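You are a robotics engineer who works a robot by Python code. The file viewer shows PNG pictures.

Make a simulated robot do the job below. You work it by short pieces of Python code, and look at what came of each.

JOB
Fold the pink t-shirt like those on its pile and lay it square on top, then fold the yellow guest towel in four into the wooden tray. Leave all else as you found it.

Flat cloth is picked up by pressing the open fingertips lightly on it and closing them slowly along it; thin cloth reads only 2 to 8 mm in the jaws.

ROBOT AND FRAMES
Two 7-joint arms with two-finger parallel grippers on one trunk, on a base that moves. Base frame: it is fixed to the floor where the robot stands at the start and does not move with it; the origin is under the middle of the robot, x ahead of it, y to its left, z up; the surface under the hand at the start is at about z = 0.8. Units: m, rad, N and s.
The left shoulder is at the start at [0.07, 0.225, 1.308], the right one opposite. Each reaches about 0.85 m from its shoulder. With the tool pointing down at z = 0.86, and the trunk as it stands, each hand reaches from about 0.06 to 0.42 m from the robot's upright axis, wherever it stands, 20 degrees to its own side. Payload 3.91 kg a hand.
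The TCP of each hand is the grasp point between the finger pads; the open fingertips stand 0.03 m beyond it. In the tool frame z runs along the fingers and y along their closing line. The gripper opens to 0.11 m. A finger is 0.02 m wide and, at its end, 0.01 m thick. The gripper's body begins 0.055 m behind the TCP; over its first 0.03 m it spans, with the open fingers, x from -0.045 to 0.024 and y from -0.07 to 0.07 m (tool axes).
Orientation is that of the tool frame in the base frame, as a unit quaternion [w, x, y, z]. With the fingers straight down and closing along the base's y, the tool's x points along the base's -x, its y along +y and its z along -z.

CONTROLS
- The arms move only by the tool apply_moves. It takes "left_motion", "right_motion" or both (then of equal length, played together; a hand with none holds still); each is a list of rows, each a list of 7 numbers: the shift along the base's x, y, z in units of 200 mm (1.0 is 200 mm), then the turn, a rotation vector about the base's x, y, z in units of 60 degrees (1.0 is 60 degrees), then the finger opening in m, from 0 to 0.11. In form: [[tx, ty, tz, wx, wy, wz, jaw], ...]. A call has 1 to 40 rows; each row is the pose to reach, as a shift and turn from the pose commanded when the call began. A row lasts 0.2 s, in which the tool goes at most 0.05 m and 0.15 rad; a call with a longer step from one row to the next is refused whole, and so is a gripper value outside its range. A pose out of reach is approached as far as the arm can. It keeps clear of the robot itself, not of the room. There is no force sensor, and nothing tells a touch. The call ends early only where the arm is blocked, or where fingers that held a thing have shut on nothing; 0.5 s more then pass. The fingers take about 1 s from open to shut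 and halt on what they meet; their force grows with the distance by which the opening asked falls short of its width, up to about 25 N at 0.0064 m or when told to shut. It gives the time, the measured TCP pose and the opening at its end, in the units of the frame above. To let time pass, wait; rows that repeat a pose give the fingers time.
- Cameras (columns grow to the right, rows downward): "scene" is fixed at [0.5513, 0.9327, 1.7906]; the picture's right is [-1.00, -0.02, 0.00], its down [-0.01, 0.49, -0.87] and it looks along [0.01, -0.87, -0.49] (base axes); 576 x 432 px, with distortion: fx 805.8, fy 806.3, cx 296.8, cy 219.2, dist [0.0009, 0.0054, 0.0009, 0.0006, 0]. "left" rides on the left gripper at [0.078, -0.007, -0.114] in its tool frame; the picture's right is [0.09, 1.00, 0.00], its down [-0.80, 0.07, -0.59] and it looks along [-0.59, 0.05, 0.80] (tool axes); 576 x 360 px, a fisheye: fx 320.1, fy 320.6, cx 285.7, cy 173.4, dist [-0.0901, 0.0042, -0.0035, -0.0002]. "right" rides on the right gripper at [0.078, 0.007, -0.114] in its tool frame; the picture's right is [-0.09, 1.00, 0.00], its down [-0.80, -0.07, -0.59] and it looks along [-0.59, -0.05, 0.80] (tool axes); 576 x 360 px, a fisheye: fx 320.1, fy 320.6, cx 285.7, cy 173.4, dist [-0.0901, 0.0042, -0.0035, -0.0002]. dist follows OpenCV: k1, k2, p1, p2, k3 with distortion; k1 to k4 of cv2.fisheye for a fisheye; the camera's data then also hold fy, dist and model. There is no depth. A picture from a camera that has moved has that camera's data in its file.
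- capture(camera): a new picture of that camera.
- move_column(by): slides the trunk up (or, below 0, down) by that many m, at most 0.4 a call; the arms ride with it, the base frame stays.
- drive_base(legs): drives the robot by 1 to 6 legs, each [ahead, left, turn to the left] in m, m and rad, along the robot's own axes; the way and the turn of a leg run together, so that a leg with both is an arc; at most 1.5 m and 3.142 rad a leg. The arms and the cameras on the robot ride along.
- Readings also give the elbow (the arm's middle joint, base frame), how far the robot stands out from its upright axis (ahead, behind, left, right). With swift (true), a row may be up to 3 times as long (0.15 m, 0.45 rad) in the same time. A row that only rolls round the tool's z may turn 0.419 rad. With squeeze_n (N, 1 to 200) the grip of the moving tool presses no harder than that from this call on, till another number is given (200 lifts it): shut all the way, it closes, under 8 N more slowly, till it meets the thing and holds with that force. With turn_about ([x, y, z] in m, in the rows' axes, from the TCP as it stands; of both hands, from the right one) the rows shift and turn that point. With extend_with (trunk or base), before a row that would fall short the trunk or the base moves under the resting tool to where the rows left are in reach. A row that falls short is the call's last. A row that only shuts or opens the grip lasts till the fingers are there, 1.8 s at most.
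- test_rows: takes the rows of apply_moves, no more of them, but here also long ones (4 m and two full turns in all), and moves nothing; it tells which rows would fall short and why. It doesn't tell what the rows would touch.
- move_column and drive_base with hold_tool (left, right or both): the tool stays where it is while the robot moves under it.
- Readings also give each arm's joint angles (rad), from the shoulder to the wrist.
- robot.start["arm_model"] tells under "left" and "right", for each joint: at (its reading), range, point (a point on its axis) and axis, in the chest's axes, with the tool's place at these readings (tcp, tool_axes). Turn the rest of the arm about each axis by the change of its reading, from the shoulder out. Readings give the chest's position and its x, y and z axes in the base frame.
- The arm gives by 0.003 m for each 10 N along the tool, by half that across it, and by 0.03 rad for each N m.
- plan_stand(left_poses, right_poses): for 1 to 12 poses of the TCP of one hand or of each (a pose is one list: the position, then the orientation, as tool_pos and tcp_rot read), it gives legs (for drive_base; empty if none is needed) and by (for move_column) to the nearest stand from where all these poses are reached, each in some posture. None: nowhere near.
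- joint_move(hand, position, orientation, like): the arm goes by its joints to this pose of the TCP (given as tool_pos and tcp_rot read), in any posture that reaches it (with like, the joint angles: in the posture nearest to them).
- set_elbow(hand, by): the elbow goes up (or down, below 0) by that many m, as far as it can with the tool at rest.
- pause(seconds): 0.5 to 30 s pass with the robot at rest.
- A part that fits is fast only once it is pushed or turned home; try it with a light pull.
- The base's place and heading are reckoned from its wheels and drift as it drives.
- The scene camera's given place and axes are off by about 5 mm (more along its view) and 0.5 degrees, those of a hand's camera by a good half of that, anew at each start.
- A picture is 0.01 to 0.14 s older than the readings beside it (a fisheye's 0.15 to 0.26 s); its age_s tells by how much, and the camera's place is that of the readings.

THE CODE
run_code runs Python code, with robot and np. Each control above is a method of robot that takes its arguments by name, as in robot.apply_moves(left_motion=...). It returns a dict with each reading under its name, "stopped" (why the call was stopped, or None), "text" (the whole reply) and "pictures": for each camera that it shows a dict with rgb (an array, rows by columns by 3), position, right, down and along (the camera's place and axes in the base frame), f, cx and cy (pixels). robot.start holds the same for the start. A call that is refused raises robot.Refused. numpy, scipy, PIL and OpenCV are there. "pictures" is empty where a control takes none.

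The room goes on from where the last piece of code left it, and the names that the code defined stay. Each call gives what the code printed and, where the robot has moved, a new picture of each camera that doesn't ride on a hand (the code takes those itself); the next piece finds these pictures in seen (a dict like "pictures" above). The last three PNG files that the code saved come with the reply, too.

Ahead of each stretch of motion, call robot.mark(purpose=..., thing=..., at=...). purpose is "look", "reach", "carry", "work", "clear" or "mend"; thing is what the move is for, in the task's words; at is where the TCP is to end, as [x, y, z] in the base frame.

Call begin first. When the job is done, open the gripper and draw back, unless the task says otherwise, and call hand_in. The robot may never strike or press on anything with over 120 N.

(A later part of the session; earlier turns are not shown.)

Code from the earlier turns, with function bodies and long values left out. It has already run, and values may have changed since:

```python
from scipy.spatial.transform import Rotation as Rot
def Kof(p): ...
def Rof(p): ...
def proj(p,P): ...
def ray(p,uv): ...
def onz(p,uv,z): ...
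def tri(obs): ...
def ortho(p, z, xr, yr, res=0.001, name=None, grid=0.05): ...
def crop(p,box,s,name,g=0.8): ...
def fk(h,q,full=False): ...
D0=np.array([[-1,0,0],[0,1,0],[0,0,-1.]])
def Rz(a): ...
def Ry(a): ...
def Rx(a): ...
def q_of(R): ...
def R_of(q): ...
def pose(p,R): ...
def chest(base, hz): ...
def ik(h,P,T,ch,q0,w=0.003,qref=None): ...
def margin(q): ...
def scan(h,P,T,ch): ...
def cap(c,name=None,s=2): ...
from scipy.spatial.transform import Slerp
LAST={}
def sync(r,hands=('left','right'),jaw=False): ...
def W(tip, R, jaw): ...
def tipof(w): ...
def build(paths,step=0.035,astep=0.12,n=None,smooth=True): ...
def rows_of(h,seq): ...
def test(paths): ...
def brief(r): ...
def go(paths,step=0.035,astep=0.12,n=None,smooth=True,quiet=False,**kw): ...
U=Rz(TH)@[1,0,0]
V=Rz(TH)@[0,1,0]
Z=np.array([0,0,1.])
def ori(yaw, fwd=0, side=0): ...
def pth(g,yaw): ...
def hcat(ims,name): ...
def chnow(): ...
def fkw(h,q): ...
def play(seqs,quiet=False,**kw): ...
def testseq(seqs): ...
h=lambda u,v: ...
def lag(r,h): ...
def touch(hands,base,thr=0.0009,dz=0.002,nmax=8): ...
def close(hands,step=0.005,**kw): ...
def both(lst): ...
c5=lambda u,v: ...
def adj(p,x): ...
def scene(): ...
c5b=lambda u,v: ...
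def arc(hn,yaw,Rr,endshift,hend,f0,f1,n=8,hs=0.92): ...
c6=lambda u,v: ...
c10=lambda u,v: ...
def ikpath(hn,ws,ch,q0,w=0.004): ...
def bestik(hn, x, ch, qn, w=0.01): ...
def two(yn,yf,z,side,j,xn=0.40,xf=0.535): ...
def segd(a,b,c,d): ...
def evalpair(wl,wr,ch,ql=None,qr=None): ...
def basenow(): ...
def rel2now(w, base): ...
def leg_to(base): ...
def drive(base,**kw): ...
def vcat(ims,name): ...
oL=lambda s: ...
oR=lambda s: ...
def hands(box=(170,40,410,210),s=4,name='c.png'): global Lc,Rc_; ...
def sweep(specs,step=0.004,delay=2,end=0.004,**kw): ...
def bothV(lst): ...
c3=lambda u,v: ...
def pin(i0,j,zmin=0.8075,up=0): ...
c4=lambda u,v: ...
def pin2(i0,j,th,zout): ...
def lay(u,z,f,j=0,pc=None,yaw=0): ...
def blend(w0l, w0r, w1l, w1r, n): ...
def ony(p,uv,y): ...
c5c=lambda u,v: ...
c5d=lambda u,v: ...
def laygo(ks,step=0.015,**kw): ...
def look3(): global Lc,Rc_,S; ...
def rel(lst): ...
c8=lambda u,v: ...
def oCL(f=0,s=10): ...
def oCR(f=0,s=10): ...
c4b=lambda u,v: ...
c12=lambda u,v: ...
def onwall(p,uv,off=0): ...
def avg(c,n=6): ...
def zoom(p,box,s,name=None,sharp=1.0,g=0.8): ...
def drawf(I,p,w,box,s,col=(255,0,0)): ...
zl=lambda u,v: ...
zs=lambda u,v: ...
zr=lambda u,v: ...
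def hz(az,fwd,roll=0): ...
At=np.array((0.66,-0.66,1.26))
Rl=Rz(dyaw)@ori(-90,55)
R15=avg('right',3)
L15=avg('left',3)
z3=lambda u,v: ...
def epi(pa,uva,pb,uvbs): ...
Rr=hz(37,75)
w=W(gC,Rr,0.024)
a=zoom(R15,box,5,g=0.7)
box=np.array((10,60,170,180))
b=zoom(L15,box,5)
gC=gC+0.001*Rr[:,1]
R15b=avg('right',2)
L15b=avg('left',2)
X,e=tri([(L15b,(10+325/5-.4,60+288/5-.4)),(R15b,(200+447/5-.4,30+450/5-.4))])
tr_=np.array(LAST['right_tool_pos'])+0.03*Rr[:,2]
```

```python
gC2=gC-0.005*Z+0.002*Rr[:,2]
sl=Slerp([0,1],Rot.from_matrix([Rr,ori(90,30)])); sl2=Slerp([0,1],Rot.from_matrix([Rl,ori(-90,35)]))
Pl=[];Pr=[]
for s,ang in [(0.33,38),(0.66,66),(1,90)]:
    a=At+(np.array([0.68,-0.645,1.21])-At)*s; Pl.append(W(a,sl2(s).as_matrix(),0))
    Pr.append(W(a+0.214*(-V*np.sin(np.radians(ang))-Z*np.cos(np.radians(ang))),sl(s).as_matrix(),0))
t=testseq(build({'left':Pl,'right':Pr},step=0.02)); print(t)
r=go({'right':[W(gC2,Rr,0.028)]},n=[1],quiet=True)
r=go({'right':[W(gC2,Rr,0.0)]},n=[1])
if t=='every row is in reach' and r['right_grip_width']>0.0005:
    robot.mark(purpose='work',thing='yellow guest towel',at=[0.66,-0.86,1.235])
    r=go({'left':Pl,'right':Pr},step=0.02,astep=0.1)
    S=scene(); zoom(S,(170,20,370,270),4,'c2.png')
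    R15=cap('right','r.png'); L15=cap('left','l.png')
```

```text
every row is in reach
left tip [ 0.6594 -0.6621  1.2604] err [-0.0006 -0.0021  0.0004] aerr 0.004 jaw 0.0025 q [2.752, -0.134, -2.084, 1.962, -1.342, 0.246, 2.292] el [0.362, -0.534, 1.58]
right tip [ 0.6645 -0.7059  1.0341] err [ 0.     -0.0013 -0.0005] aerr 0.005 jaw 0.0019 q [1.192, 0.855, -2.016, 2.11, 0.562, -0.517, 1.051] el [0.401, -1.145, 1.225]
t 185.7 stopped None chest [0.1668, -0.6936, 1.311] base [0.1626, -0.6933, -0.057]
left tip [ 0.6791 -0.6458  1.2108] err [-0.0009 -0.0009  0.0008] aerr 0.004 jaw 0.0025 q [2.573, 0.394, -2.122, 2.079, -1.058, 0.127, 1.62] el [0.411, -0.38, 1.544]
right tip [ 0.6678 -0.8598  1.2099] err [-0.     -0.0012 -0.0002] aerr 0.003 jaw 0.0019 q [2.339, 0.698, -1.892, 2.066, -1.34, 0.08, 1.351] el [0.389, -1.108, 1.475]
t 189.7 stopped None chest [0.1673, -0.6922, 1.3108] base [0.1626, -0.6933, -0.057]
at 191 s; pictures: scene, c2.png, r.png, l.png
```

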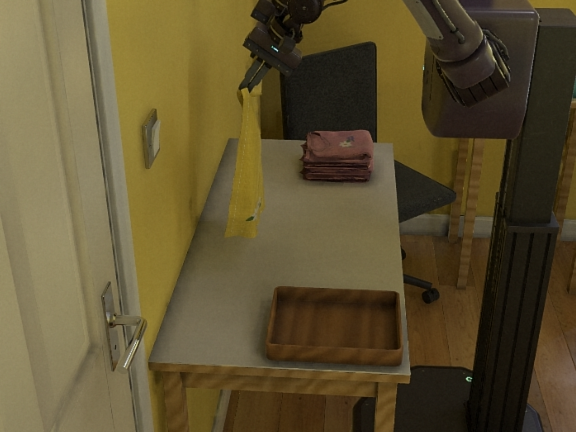

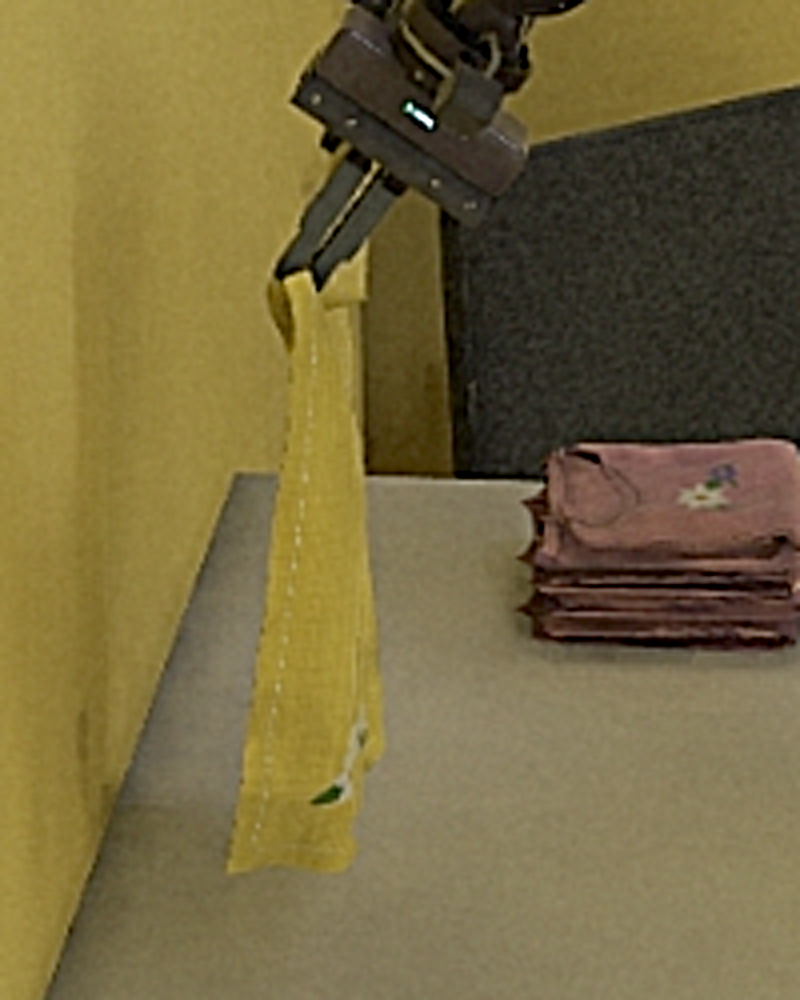

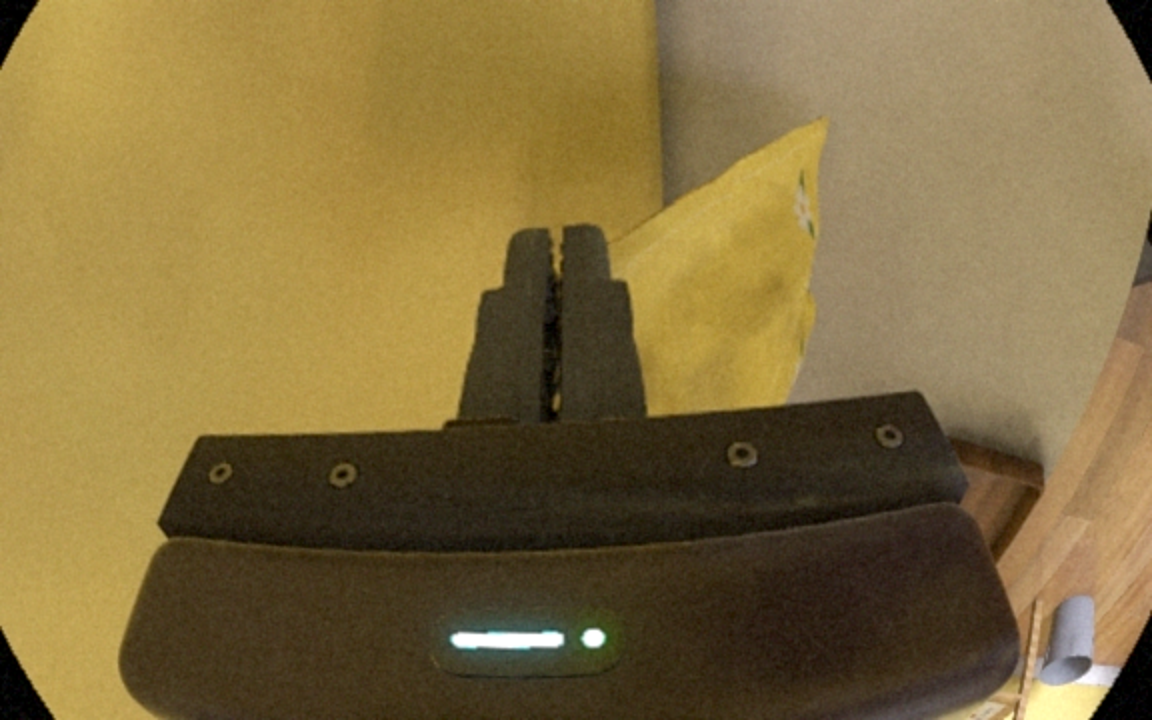

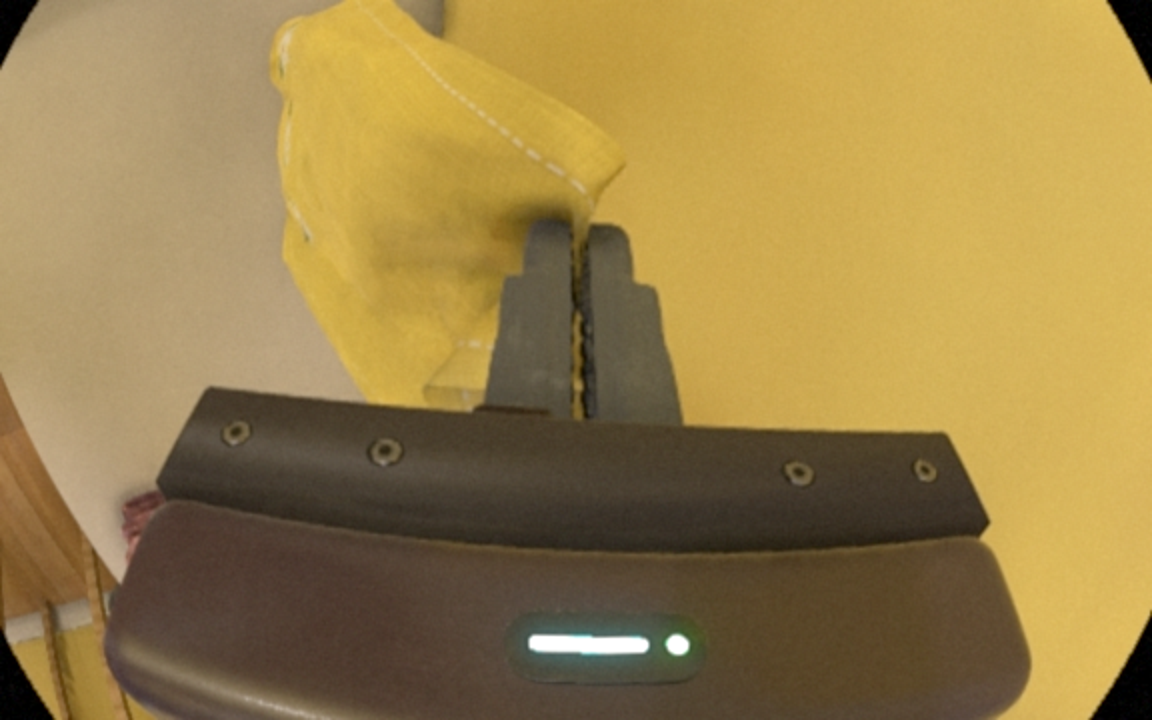

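```python
HT=0.112; TC=np.array([0.674,-0.752,0.0])
def tw(u,z,f,j=0,v=0,ht=None,yaw=0):
    ht=HT if ht is None else ht; c=TC+u*U+v*V+z*Z; Ry_=Rz(yaw)
    return W(c+ht*Ry_@V,Ry_@ori(-90,f),j),W(c-ht*Ry_@V,Ry_@ori(90,f),j)
def twp(ks): ws=[tw(*k) for k in ks]; return {'left':[w[0] for w in ws],'right':[w[1] for w in ws]}
sq=build(twp([(0.05,1.175,32),(0.02,1.135,30),(-0.04,1.09,25),(-0.155,0.985,15)]),step=0.02); t=testseq(sq); print(t)
if t=='every row is in reach':
    robot.mark(purpose='work',thing='yellow guest towel',at=[0.51,-0.63,1.015])
    r=play(sq)
    S=scene(); zoom(S,(190,110,390,290),5,'c2.png')
    R15=cap('right','r.png'); L15=cap('left','l.png')
```

```text
every row is in reach
left tip [ 0.5265 -0.6321  0.9849] err [ 0.0006 -0.001  -0.0001] aerr 0.006 jaw 0.0025 q [2.143, 0.269, -2.246, 2.33, -0.935, -0.161, 1.904] el [0.501, -0.42, 1.459]
right tip [ 0.5127 -0.8564  0.9847] err [-0.0001 -0.0017 -0.0003] aerr 0.007 jaw 0.0019 q [1.974, 0.693, -2.157, 2.416, -1.141, -0.288, 1.635] el [0.437, -1.111, 1.395]
t 195.8 stopped None chest [0.1672, -0.6927, 1.3104] base [0.1626, -0.6933, -0.057]
at 196 s; pictures: scene, c2.png, r.png, l.png
```

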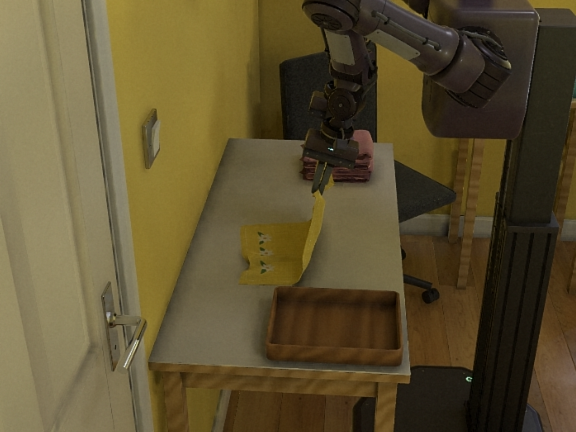

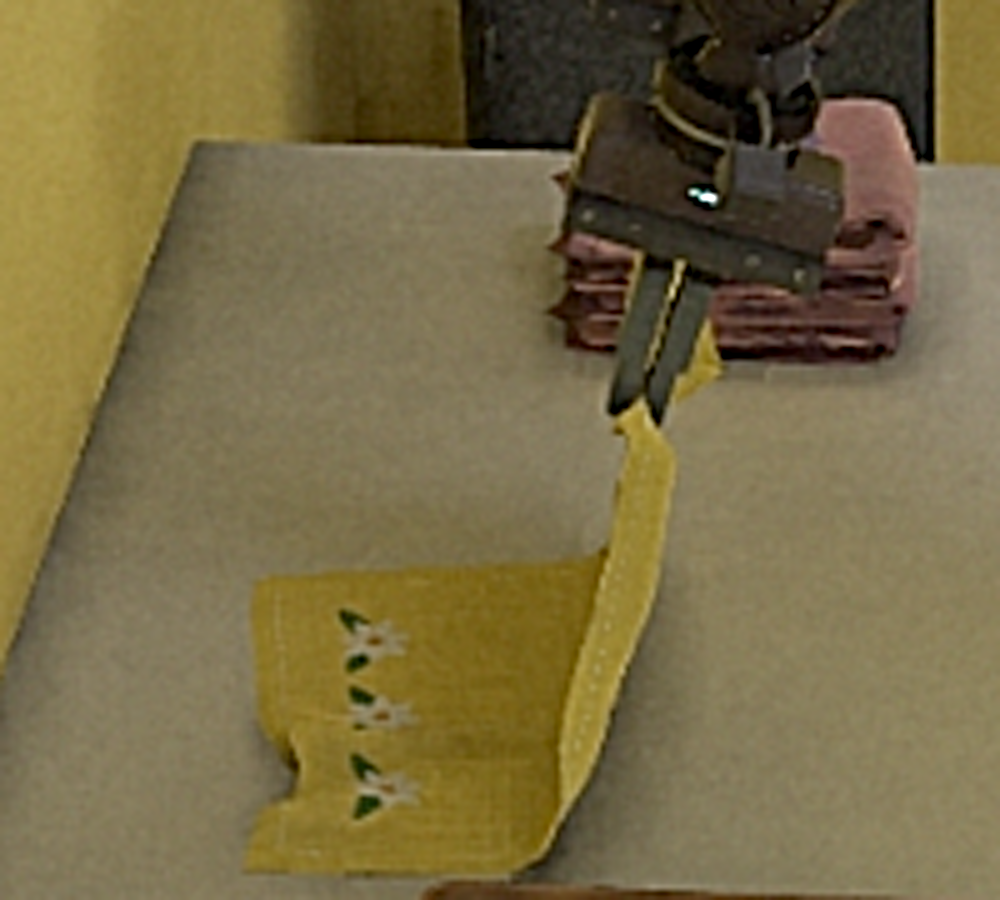

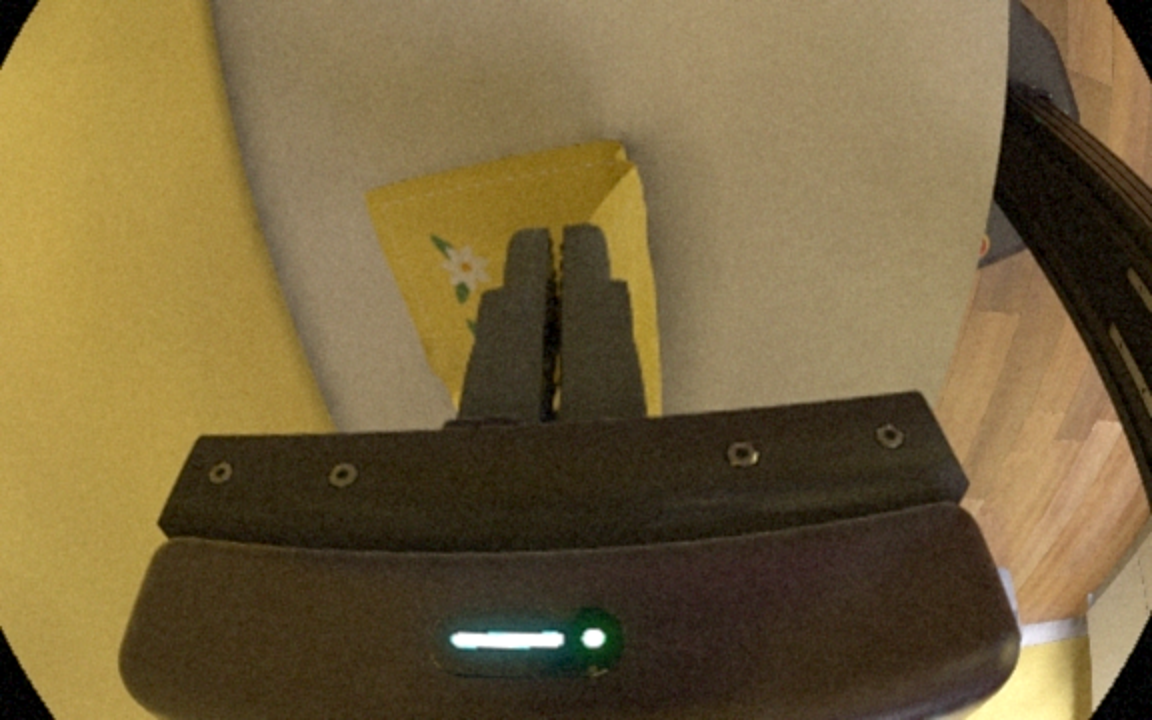

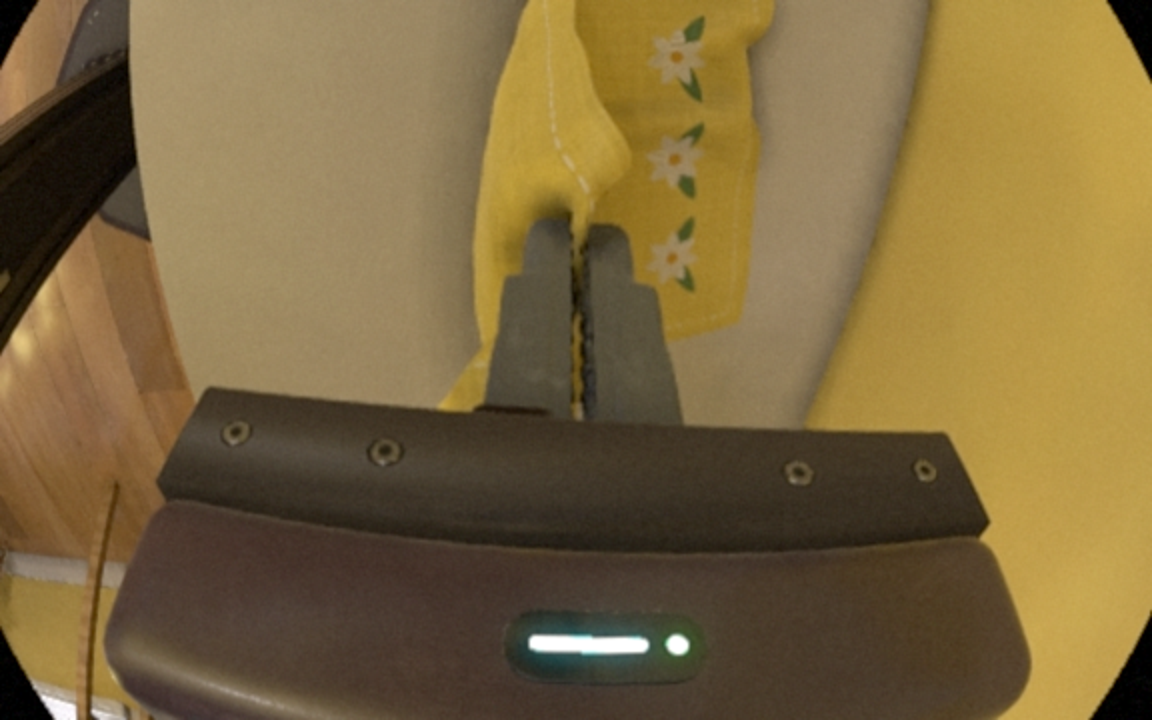

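```python
b=basenow()
robot.mark(purpose='work',thing='yellow guest towel',at=[0.42,-0.63,1.015])
r=drive((b[0]-0.09*U[0],b[1]-0.09*U[1],b[2]))
S=avg('scene',3); zoom(S,(240,150,400,295),6,'c2.png')
R16=avg('right',2); L16=avg('left',2)
a=ortho(L16,0.802,(0.36,0.68),(-0.92,-0.52),0.0008);b_=ortho(R16,0.802,(0.36,0.68),(-0.92,-0.52),0.0008);c=ortho(S,0.802,(0.36,0.68),(-0.92,-0.52),0.0008)
hcat([a,b_,c],'o.png'); zoom(L16,(250,0,420,180),5,'l.png',g=1)
```

```text
left tip [ 0.4359 -0.6276  0.9858] err [0. 0. 0.] aerr 0.0 jaw 0.0025 q [2.143, 0.271, -2.246, 2.327, -0.934, -0.152, 1.899] el [0.412, -0.414, 1.459]
right tip [ 0.423  -0.8514  0.9851] err [0. 0. 0.] aerr 0.0 jaw 0.0019 q [1.974, 0.693, -2.157, 2.414, -1.141, -0.286, 1.634] el [0.348, -1.106, 1.395]
t 197.8 stopped None chest [0.0765, -0.6878, 1.3105] base [0.0716, -0.6852, -0.053]
at 198 s; pictures: scene, c2.png, o.png, l.png
```

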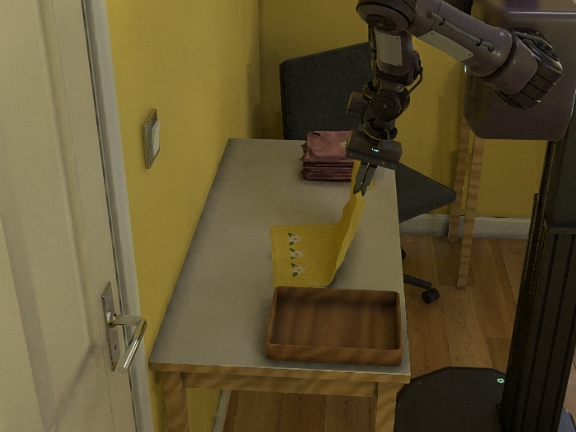

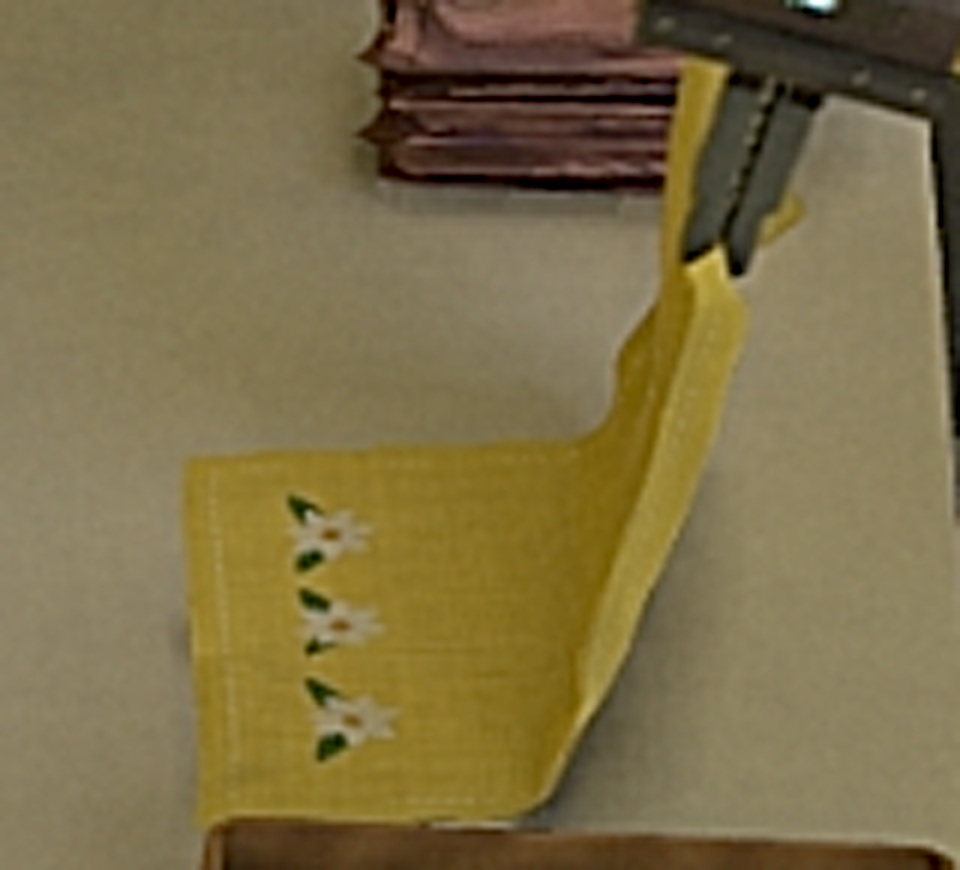

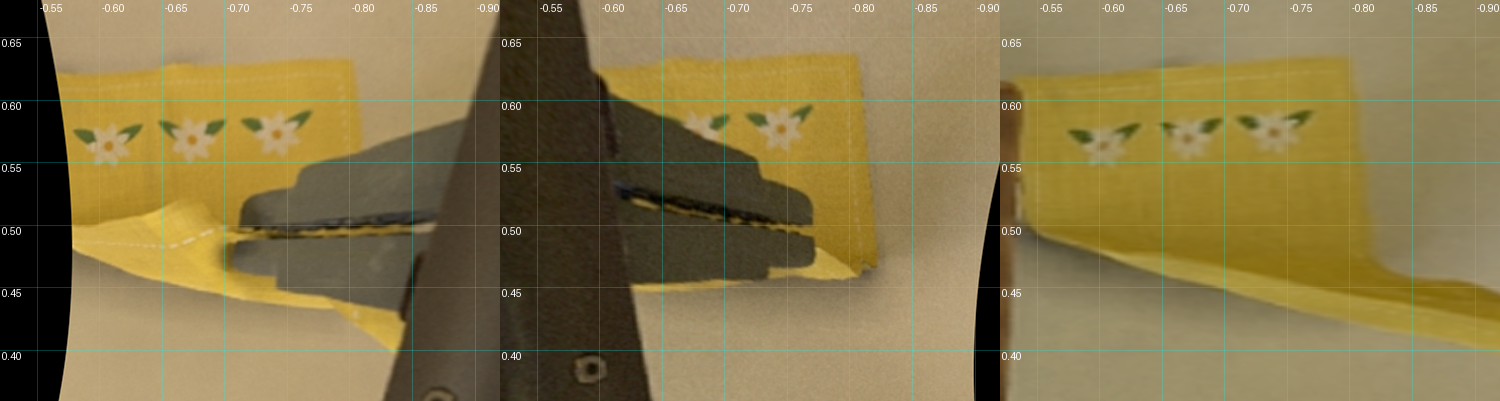

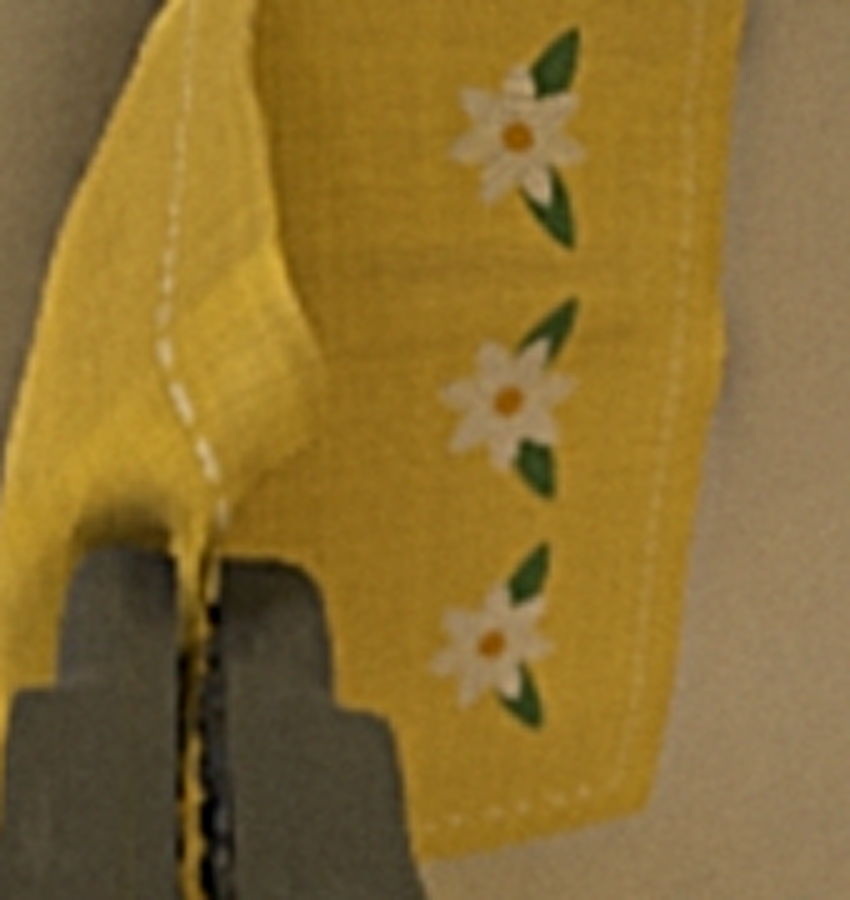

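```python
ang=4.3; a_=Rz(ang)@[1,0,0]; b_=Rz(ang)@[0,1,0]
cR=np.array([0.636,-0.802,0]); cL=cR+0.27*b_
eR=cR+0.012*b_-0.022*a_; eL=cL-0.035*b_-0.053*a_
def oT(yaw,f): return Rz(ang)@Ry(-f)@Rz(yaw)@D0
def farc(e,Rr_,yaw,th,f,hend=0.0):
    t=np.radians(th); return W(e+Rr_*(np.cos(t)-1)*a_+Z*(0.803+0.97*Rr_*np.sin(t)+0.012*(1-th/100)+hend),oT(yaw,f),0)
ks=[(100,8),(75,0),(50,-8),(25,-15),(6,-20)]
p={'left':[farc(eL,0.129,-90,t,f) for t,f in ks],'right':[farc(eR,0.16,90,t,f) for t,f in ks]}
for l,r_ in zip(p['left'],p['right']): print(np.round(tipof(l),3),np.round(tipof(r_),3),round(np.linalg.norm(tipof(l)-tipof(r_)),3))
sq=build(p,step=0.018); t=testseq(sq); print(t)
if t=='every row is in reach':
    robot.mark(purpose='work',thing='yellow guest towel',at=[0.575,-0.573,0.84])
    r=play(sq)
    S=avg('scene',3); zoom(S,(240,170,400,295),6,'c2.png')
    R16=avg('right',2); L16=avg('left',2)
    vcat([zoom(L16,(60,0,520,220),2,g=1),zoom(R16,(60,0,520,220),2,g=0.9)],'c.png')
    hcat([ortho(L16,0.803,(0.38,0.68),(-0.75,-0.49),0.0005,grid=0.02),ortho(R16,0.803,(0.38,0.68),(-0.87,-0.61),0.0005,grid=0.02)],'o.png')
```

```text
[ 0.415 -0.583  0.926] [ 0.426 -0.806  0.956] 0.225
[ 0.47  -0.579  0.927] [ 0.495 -0.801  0.956] 0.225
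[ 0.52  -0.575  0.905] [ 0.556 -0.796  0.928] 0.225
[ 0.553 -0.573  0.865] [ 0.598 -0.793  0.878] 0.225
[ 0.565 -0.572  0.827] [ 0.612 -0.792  0.831] 0.225
right hand would fall short: row 20, 21 (row 20: joint 3 at its end (1 is at the shoulder); short by 0.005 m and 0.0 rad; another posture of the arm reaches the last pose; with extend_with the robot looks for a place from which the rows are in reach)
at 198 s; pictures: scene
```

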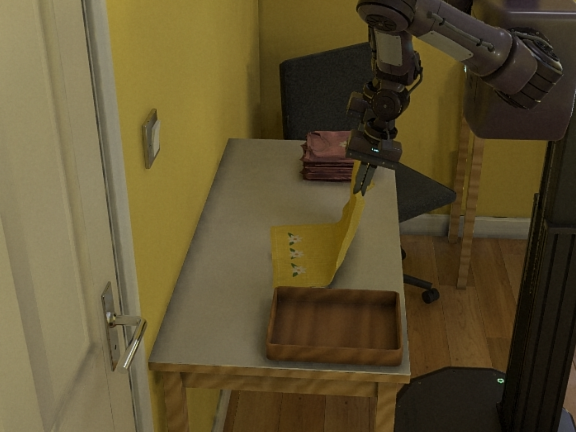

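```python
ks=[(100,8),(75,2),(50,-3),(25,-6),(6,-8)]
p={'left':[farc(eL,0.129,-90,t,f*1.6 if f<0 else f) for t,f in ks],'right':[farc(eR,0.16,90,t,f) for t,f in ks]}
sq=build(p,step=0.018); t=testseq(sq); print(t)
if t=='every row is in reach':
    robot.mark(purpose='work',thing='yellow guest towel',at=[0.575,-0.573,0.85])
    r=play(sq)
    S=avg('scene',3); zoom(S,(240,170,400,295),6,'c2.png')
    R16=avg('right',2); L16=avg('left',2)
    vcat([zoom(L16,(60,0,520,220),2,g=1),zoom(R16,(60,0,520,220),2,g=0.9)],'c.png')
    hcat([ortho(L16,0.803,(0.38,0.68),(-0.75,-0.49),0.0005,grid=0.02),ortho(R16,0.803,(0.38,0.68),(-0.87,-0.61),0.0005,grid=0.02)],'o.png')
```

```text
every row is in reach
left tip [ 0.5658 -0.5708  0.8266] err [ 0.0009  0.0009 -0.0007] aerr 0.003 jaw 0.0025 q [1.529, 0.311, -2.225, 1.248, -1.016, 0.354, 1.107] el [0.45, -0.405, 1.285]
right tip [ 0.6145 -0.7902  0.8305] err [ 0.002   0.0015 -0.    ] aerr 0.005 jaw 0.0019 q [1.459, 0.021, -2.197, 0.871, -1.091, 0.391, 0.813] el [0.429, -0.921, 1.265]
t 203.8 stopped None chest [0.081, -0.6866, 1.3097] base [0.0719, -0.6853, -0.053]
at 204 s; pictures: scene, c2.png, c.png, o.png
```

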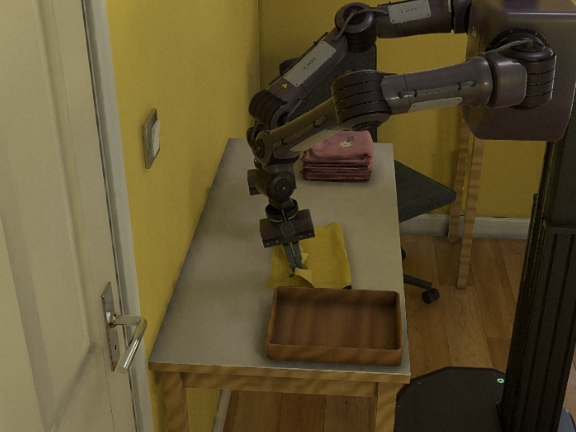

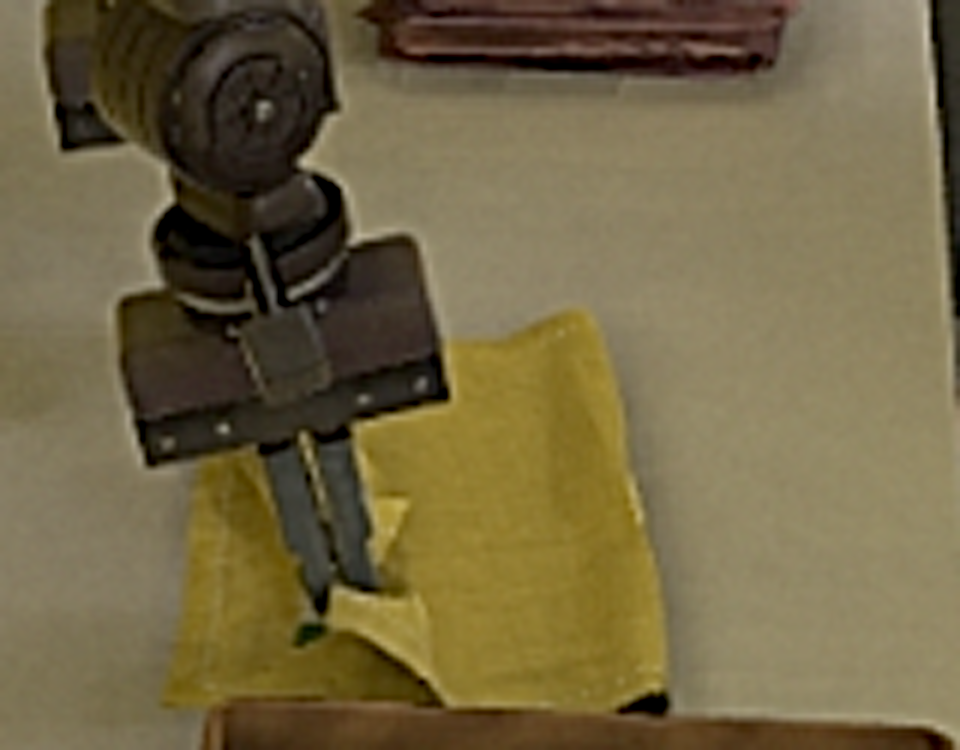

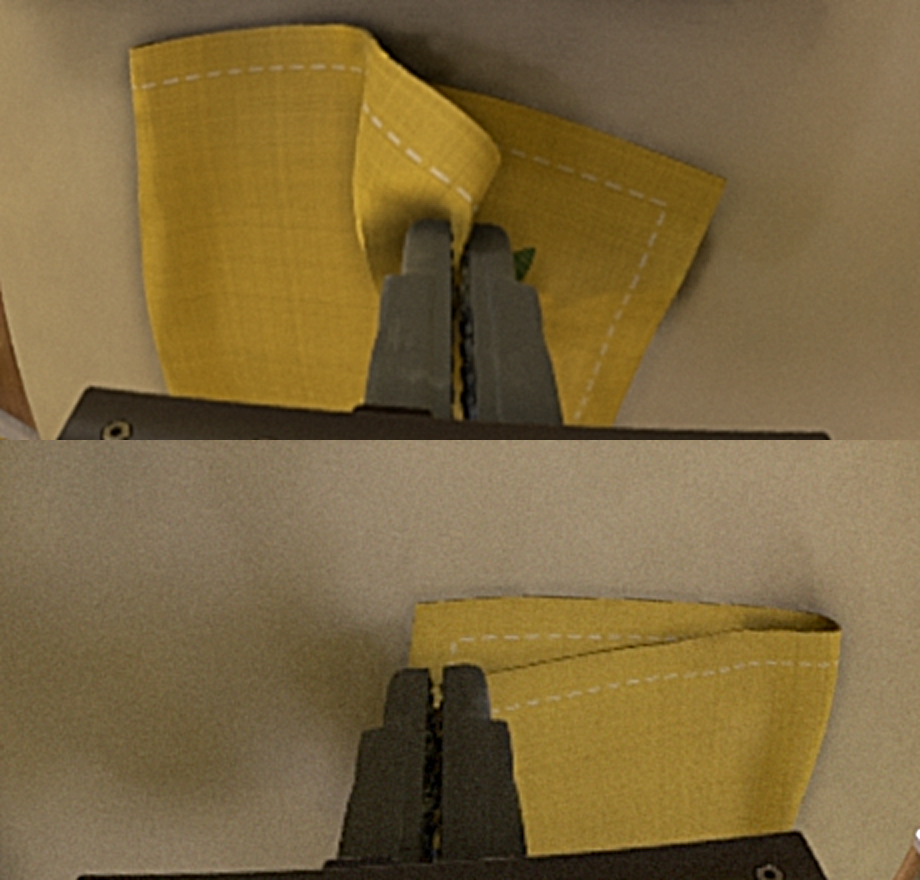

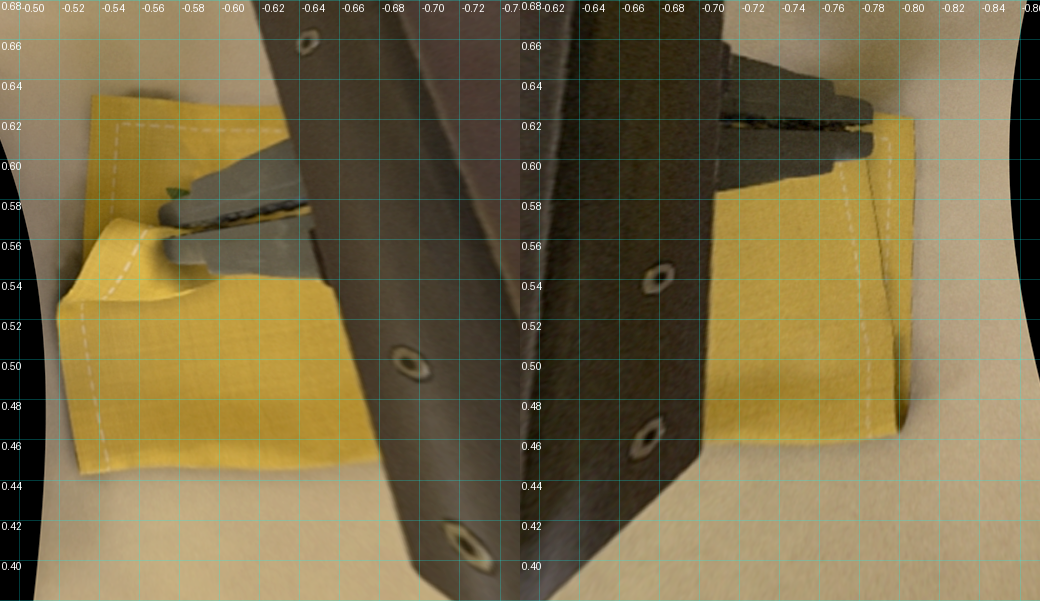

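```python
robot.mark(purpose='mend',thing='yellow guest towel',at=[0.585,-0.565,0.92])
tl=np.array([0.575,-0.572,0.84])
r=go({'left':[W(tl,oT(-90,-10),0)]},step=0.015,quiet=True)
r=go({'left':[W(tl,oT(-90,-10),0.05)]},n=[1],quiet=True)
r=go({'left':[W((0.585,-0.565,0.90),ori(-90),0.06)]},step=0.02)
S=avg('scene',3); zoom(S,(240,190,380,295),7,'c2.png')
L17=avg('left',2); zoom(L17,(110,0,460,220),3,'l.png',g=1)
```

```text
left tip [ 0.5858 -0.5641  0.8996] err [ 0.0008  0.001  -0.0004] aerr 0.006 jaw 0.0609 q [1.723, 0.469, -2.182, 1.574, -1.023, 0.133, 1.101] el [0.436, -0.36, 1.34]
right tip [ 0.6146 -0.7903  0.8303] err [ 0.0024  0.0014 -0.0002] aerr 0.004 jaw 0.0019 q [1.456, 0.01, -2.203, 0.852, -1.098, 0.408, 0.805] el [0.429, -0.918, 1.264]
t 207.3 stopped None chest [0.0812, -0.6865, 1.3097] base [0.0719, -0.6853, -0.053]
at 207 s; pictures: scene, c2.png, l.png
```

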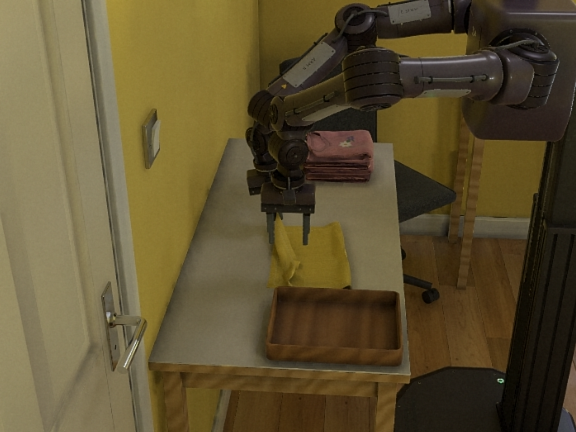

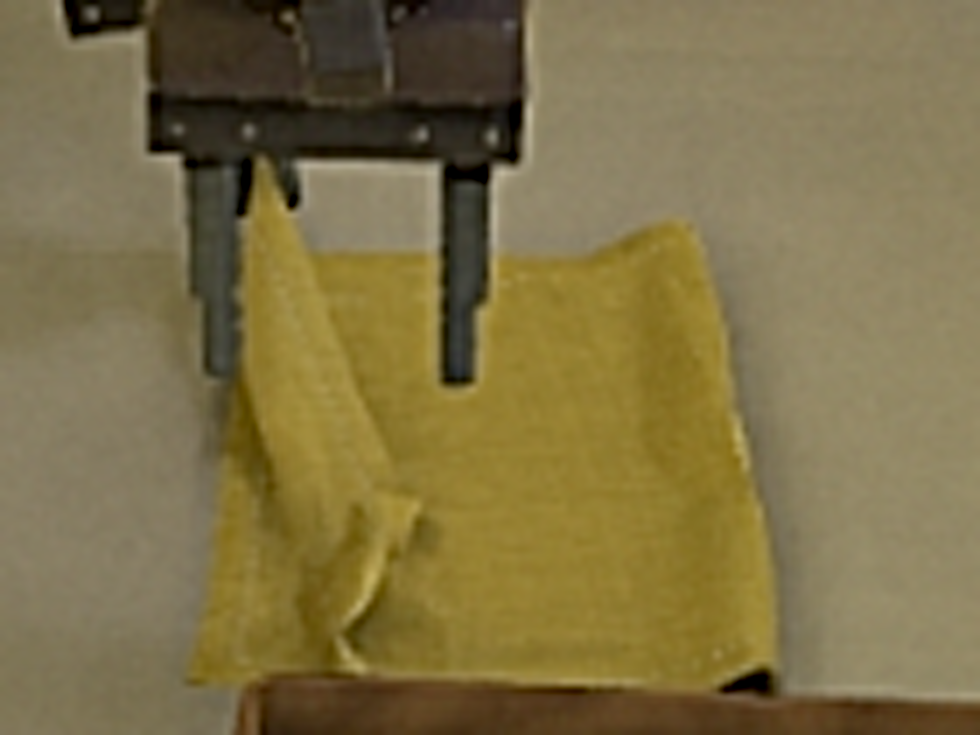

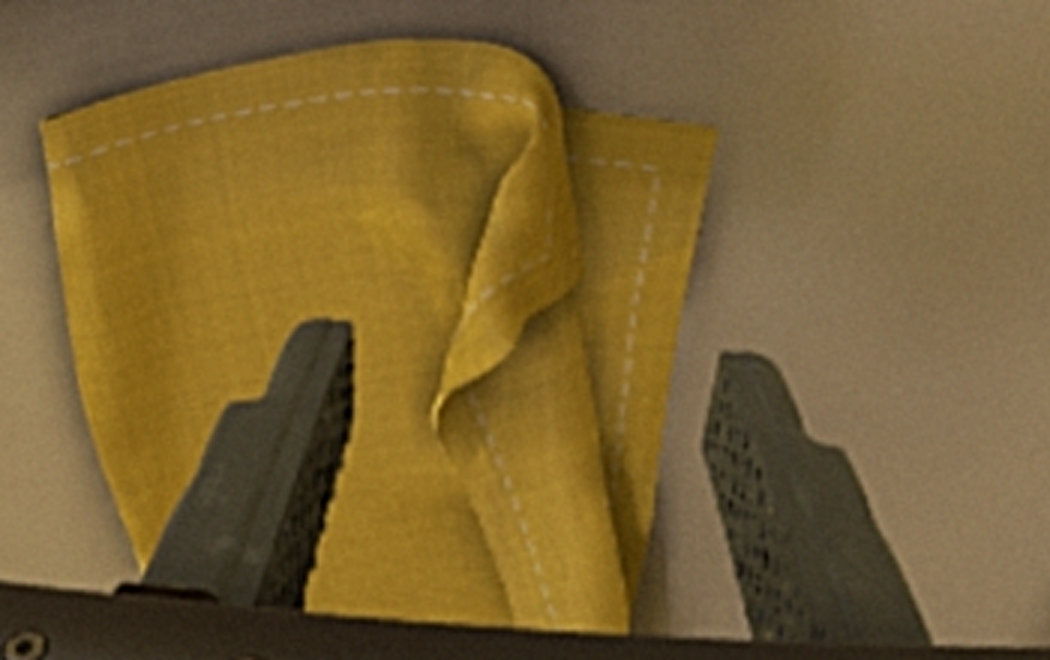

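```python
S=avg('scene',10); zoom(S,(262,245,322,293),16,'c2.png',sharp=1.5,g=1)
L17=avg('left',5); zoom(L17,(240,5,360,165),6,'l.png',g=1,sharp=1.5)
ortho(L17,0.81,(0.50,0.65),(-0.68,-0.50),0.00022,'o.png',grid=0.02)
print(L17['position'])
```

```text
[ 0.5837 -0.4846  1.0428]
at 207 s; pictures: c2.png, l.png, o.png
```

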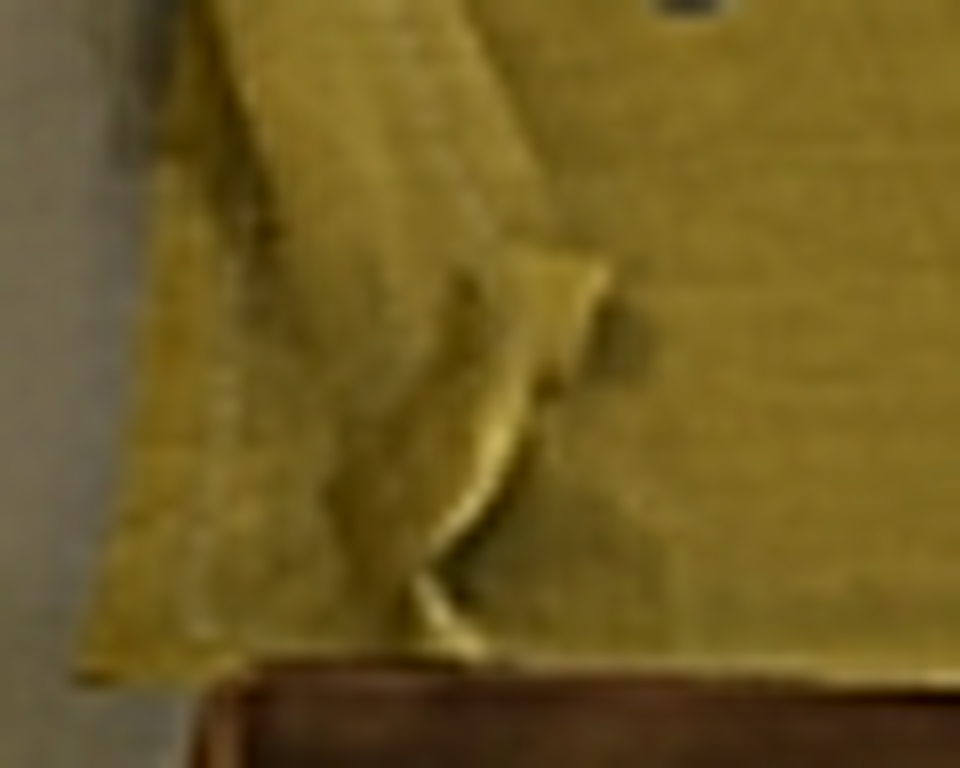

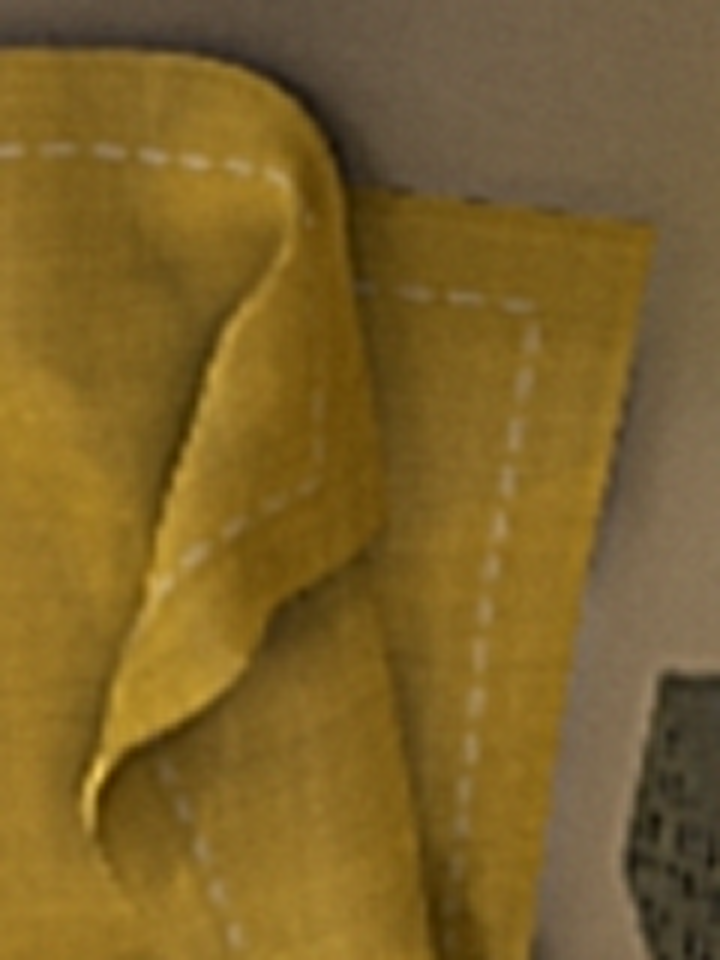

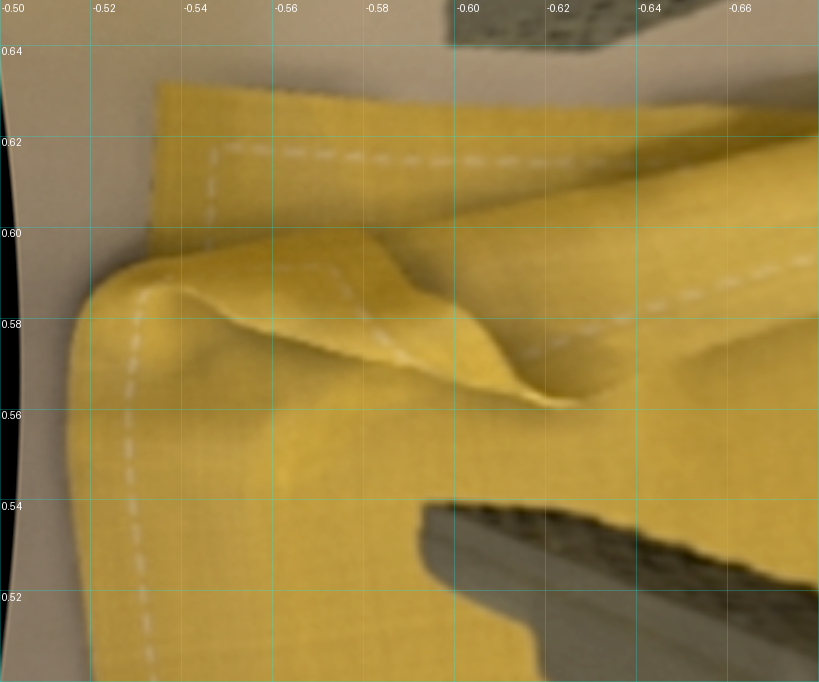

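```python
oZ=ori(-152)
p={'left':[W((0.592,-0.583,0.855),oZ,0.036)]}
t=testseq(build({'left':p['left']+[W((0.592,-0.583,0.808),oZ,0.036),W((0.60,-0.55,0.83),ori(-90),0)]})); print(t)
r=go(p,step=0.02)
L18=avg('left',4); zoom(L18,(190,10,390,190),5,'l.png',g=1)
S=avg('scene',3); zoom(S,(252,215,342,293),10,'c2.png',g=1)
```

```text
every row is in reach
left tip [ 0.5919 -0.5827  0.8543] err [ 0.      0.0004 -0.0007] aerr 0.005 jaw 0.0359 q [1.628, 0.358, -2.231, 1.438, -0.939, 0.134, 0.017] el [0.447, -0.391, 1.315]
right tip [ 0.6146 -0.7905  0.8308] err [0.0024 0.0012 0.0003] aerr 0.004 jaw 0.0019 q [1.456, 0.01, -2.203, 0.85, -1.096, 0.408, 0.805] el [0.429, -0.918, 1.264]
t 209.8 stopped None chest [0.0811, -0.6868, 1.3107] base [0.0719, -0.6853, -0.053]
at 210 s; pictures: scene, l.png, c2.png
```

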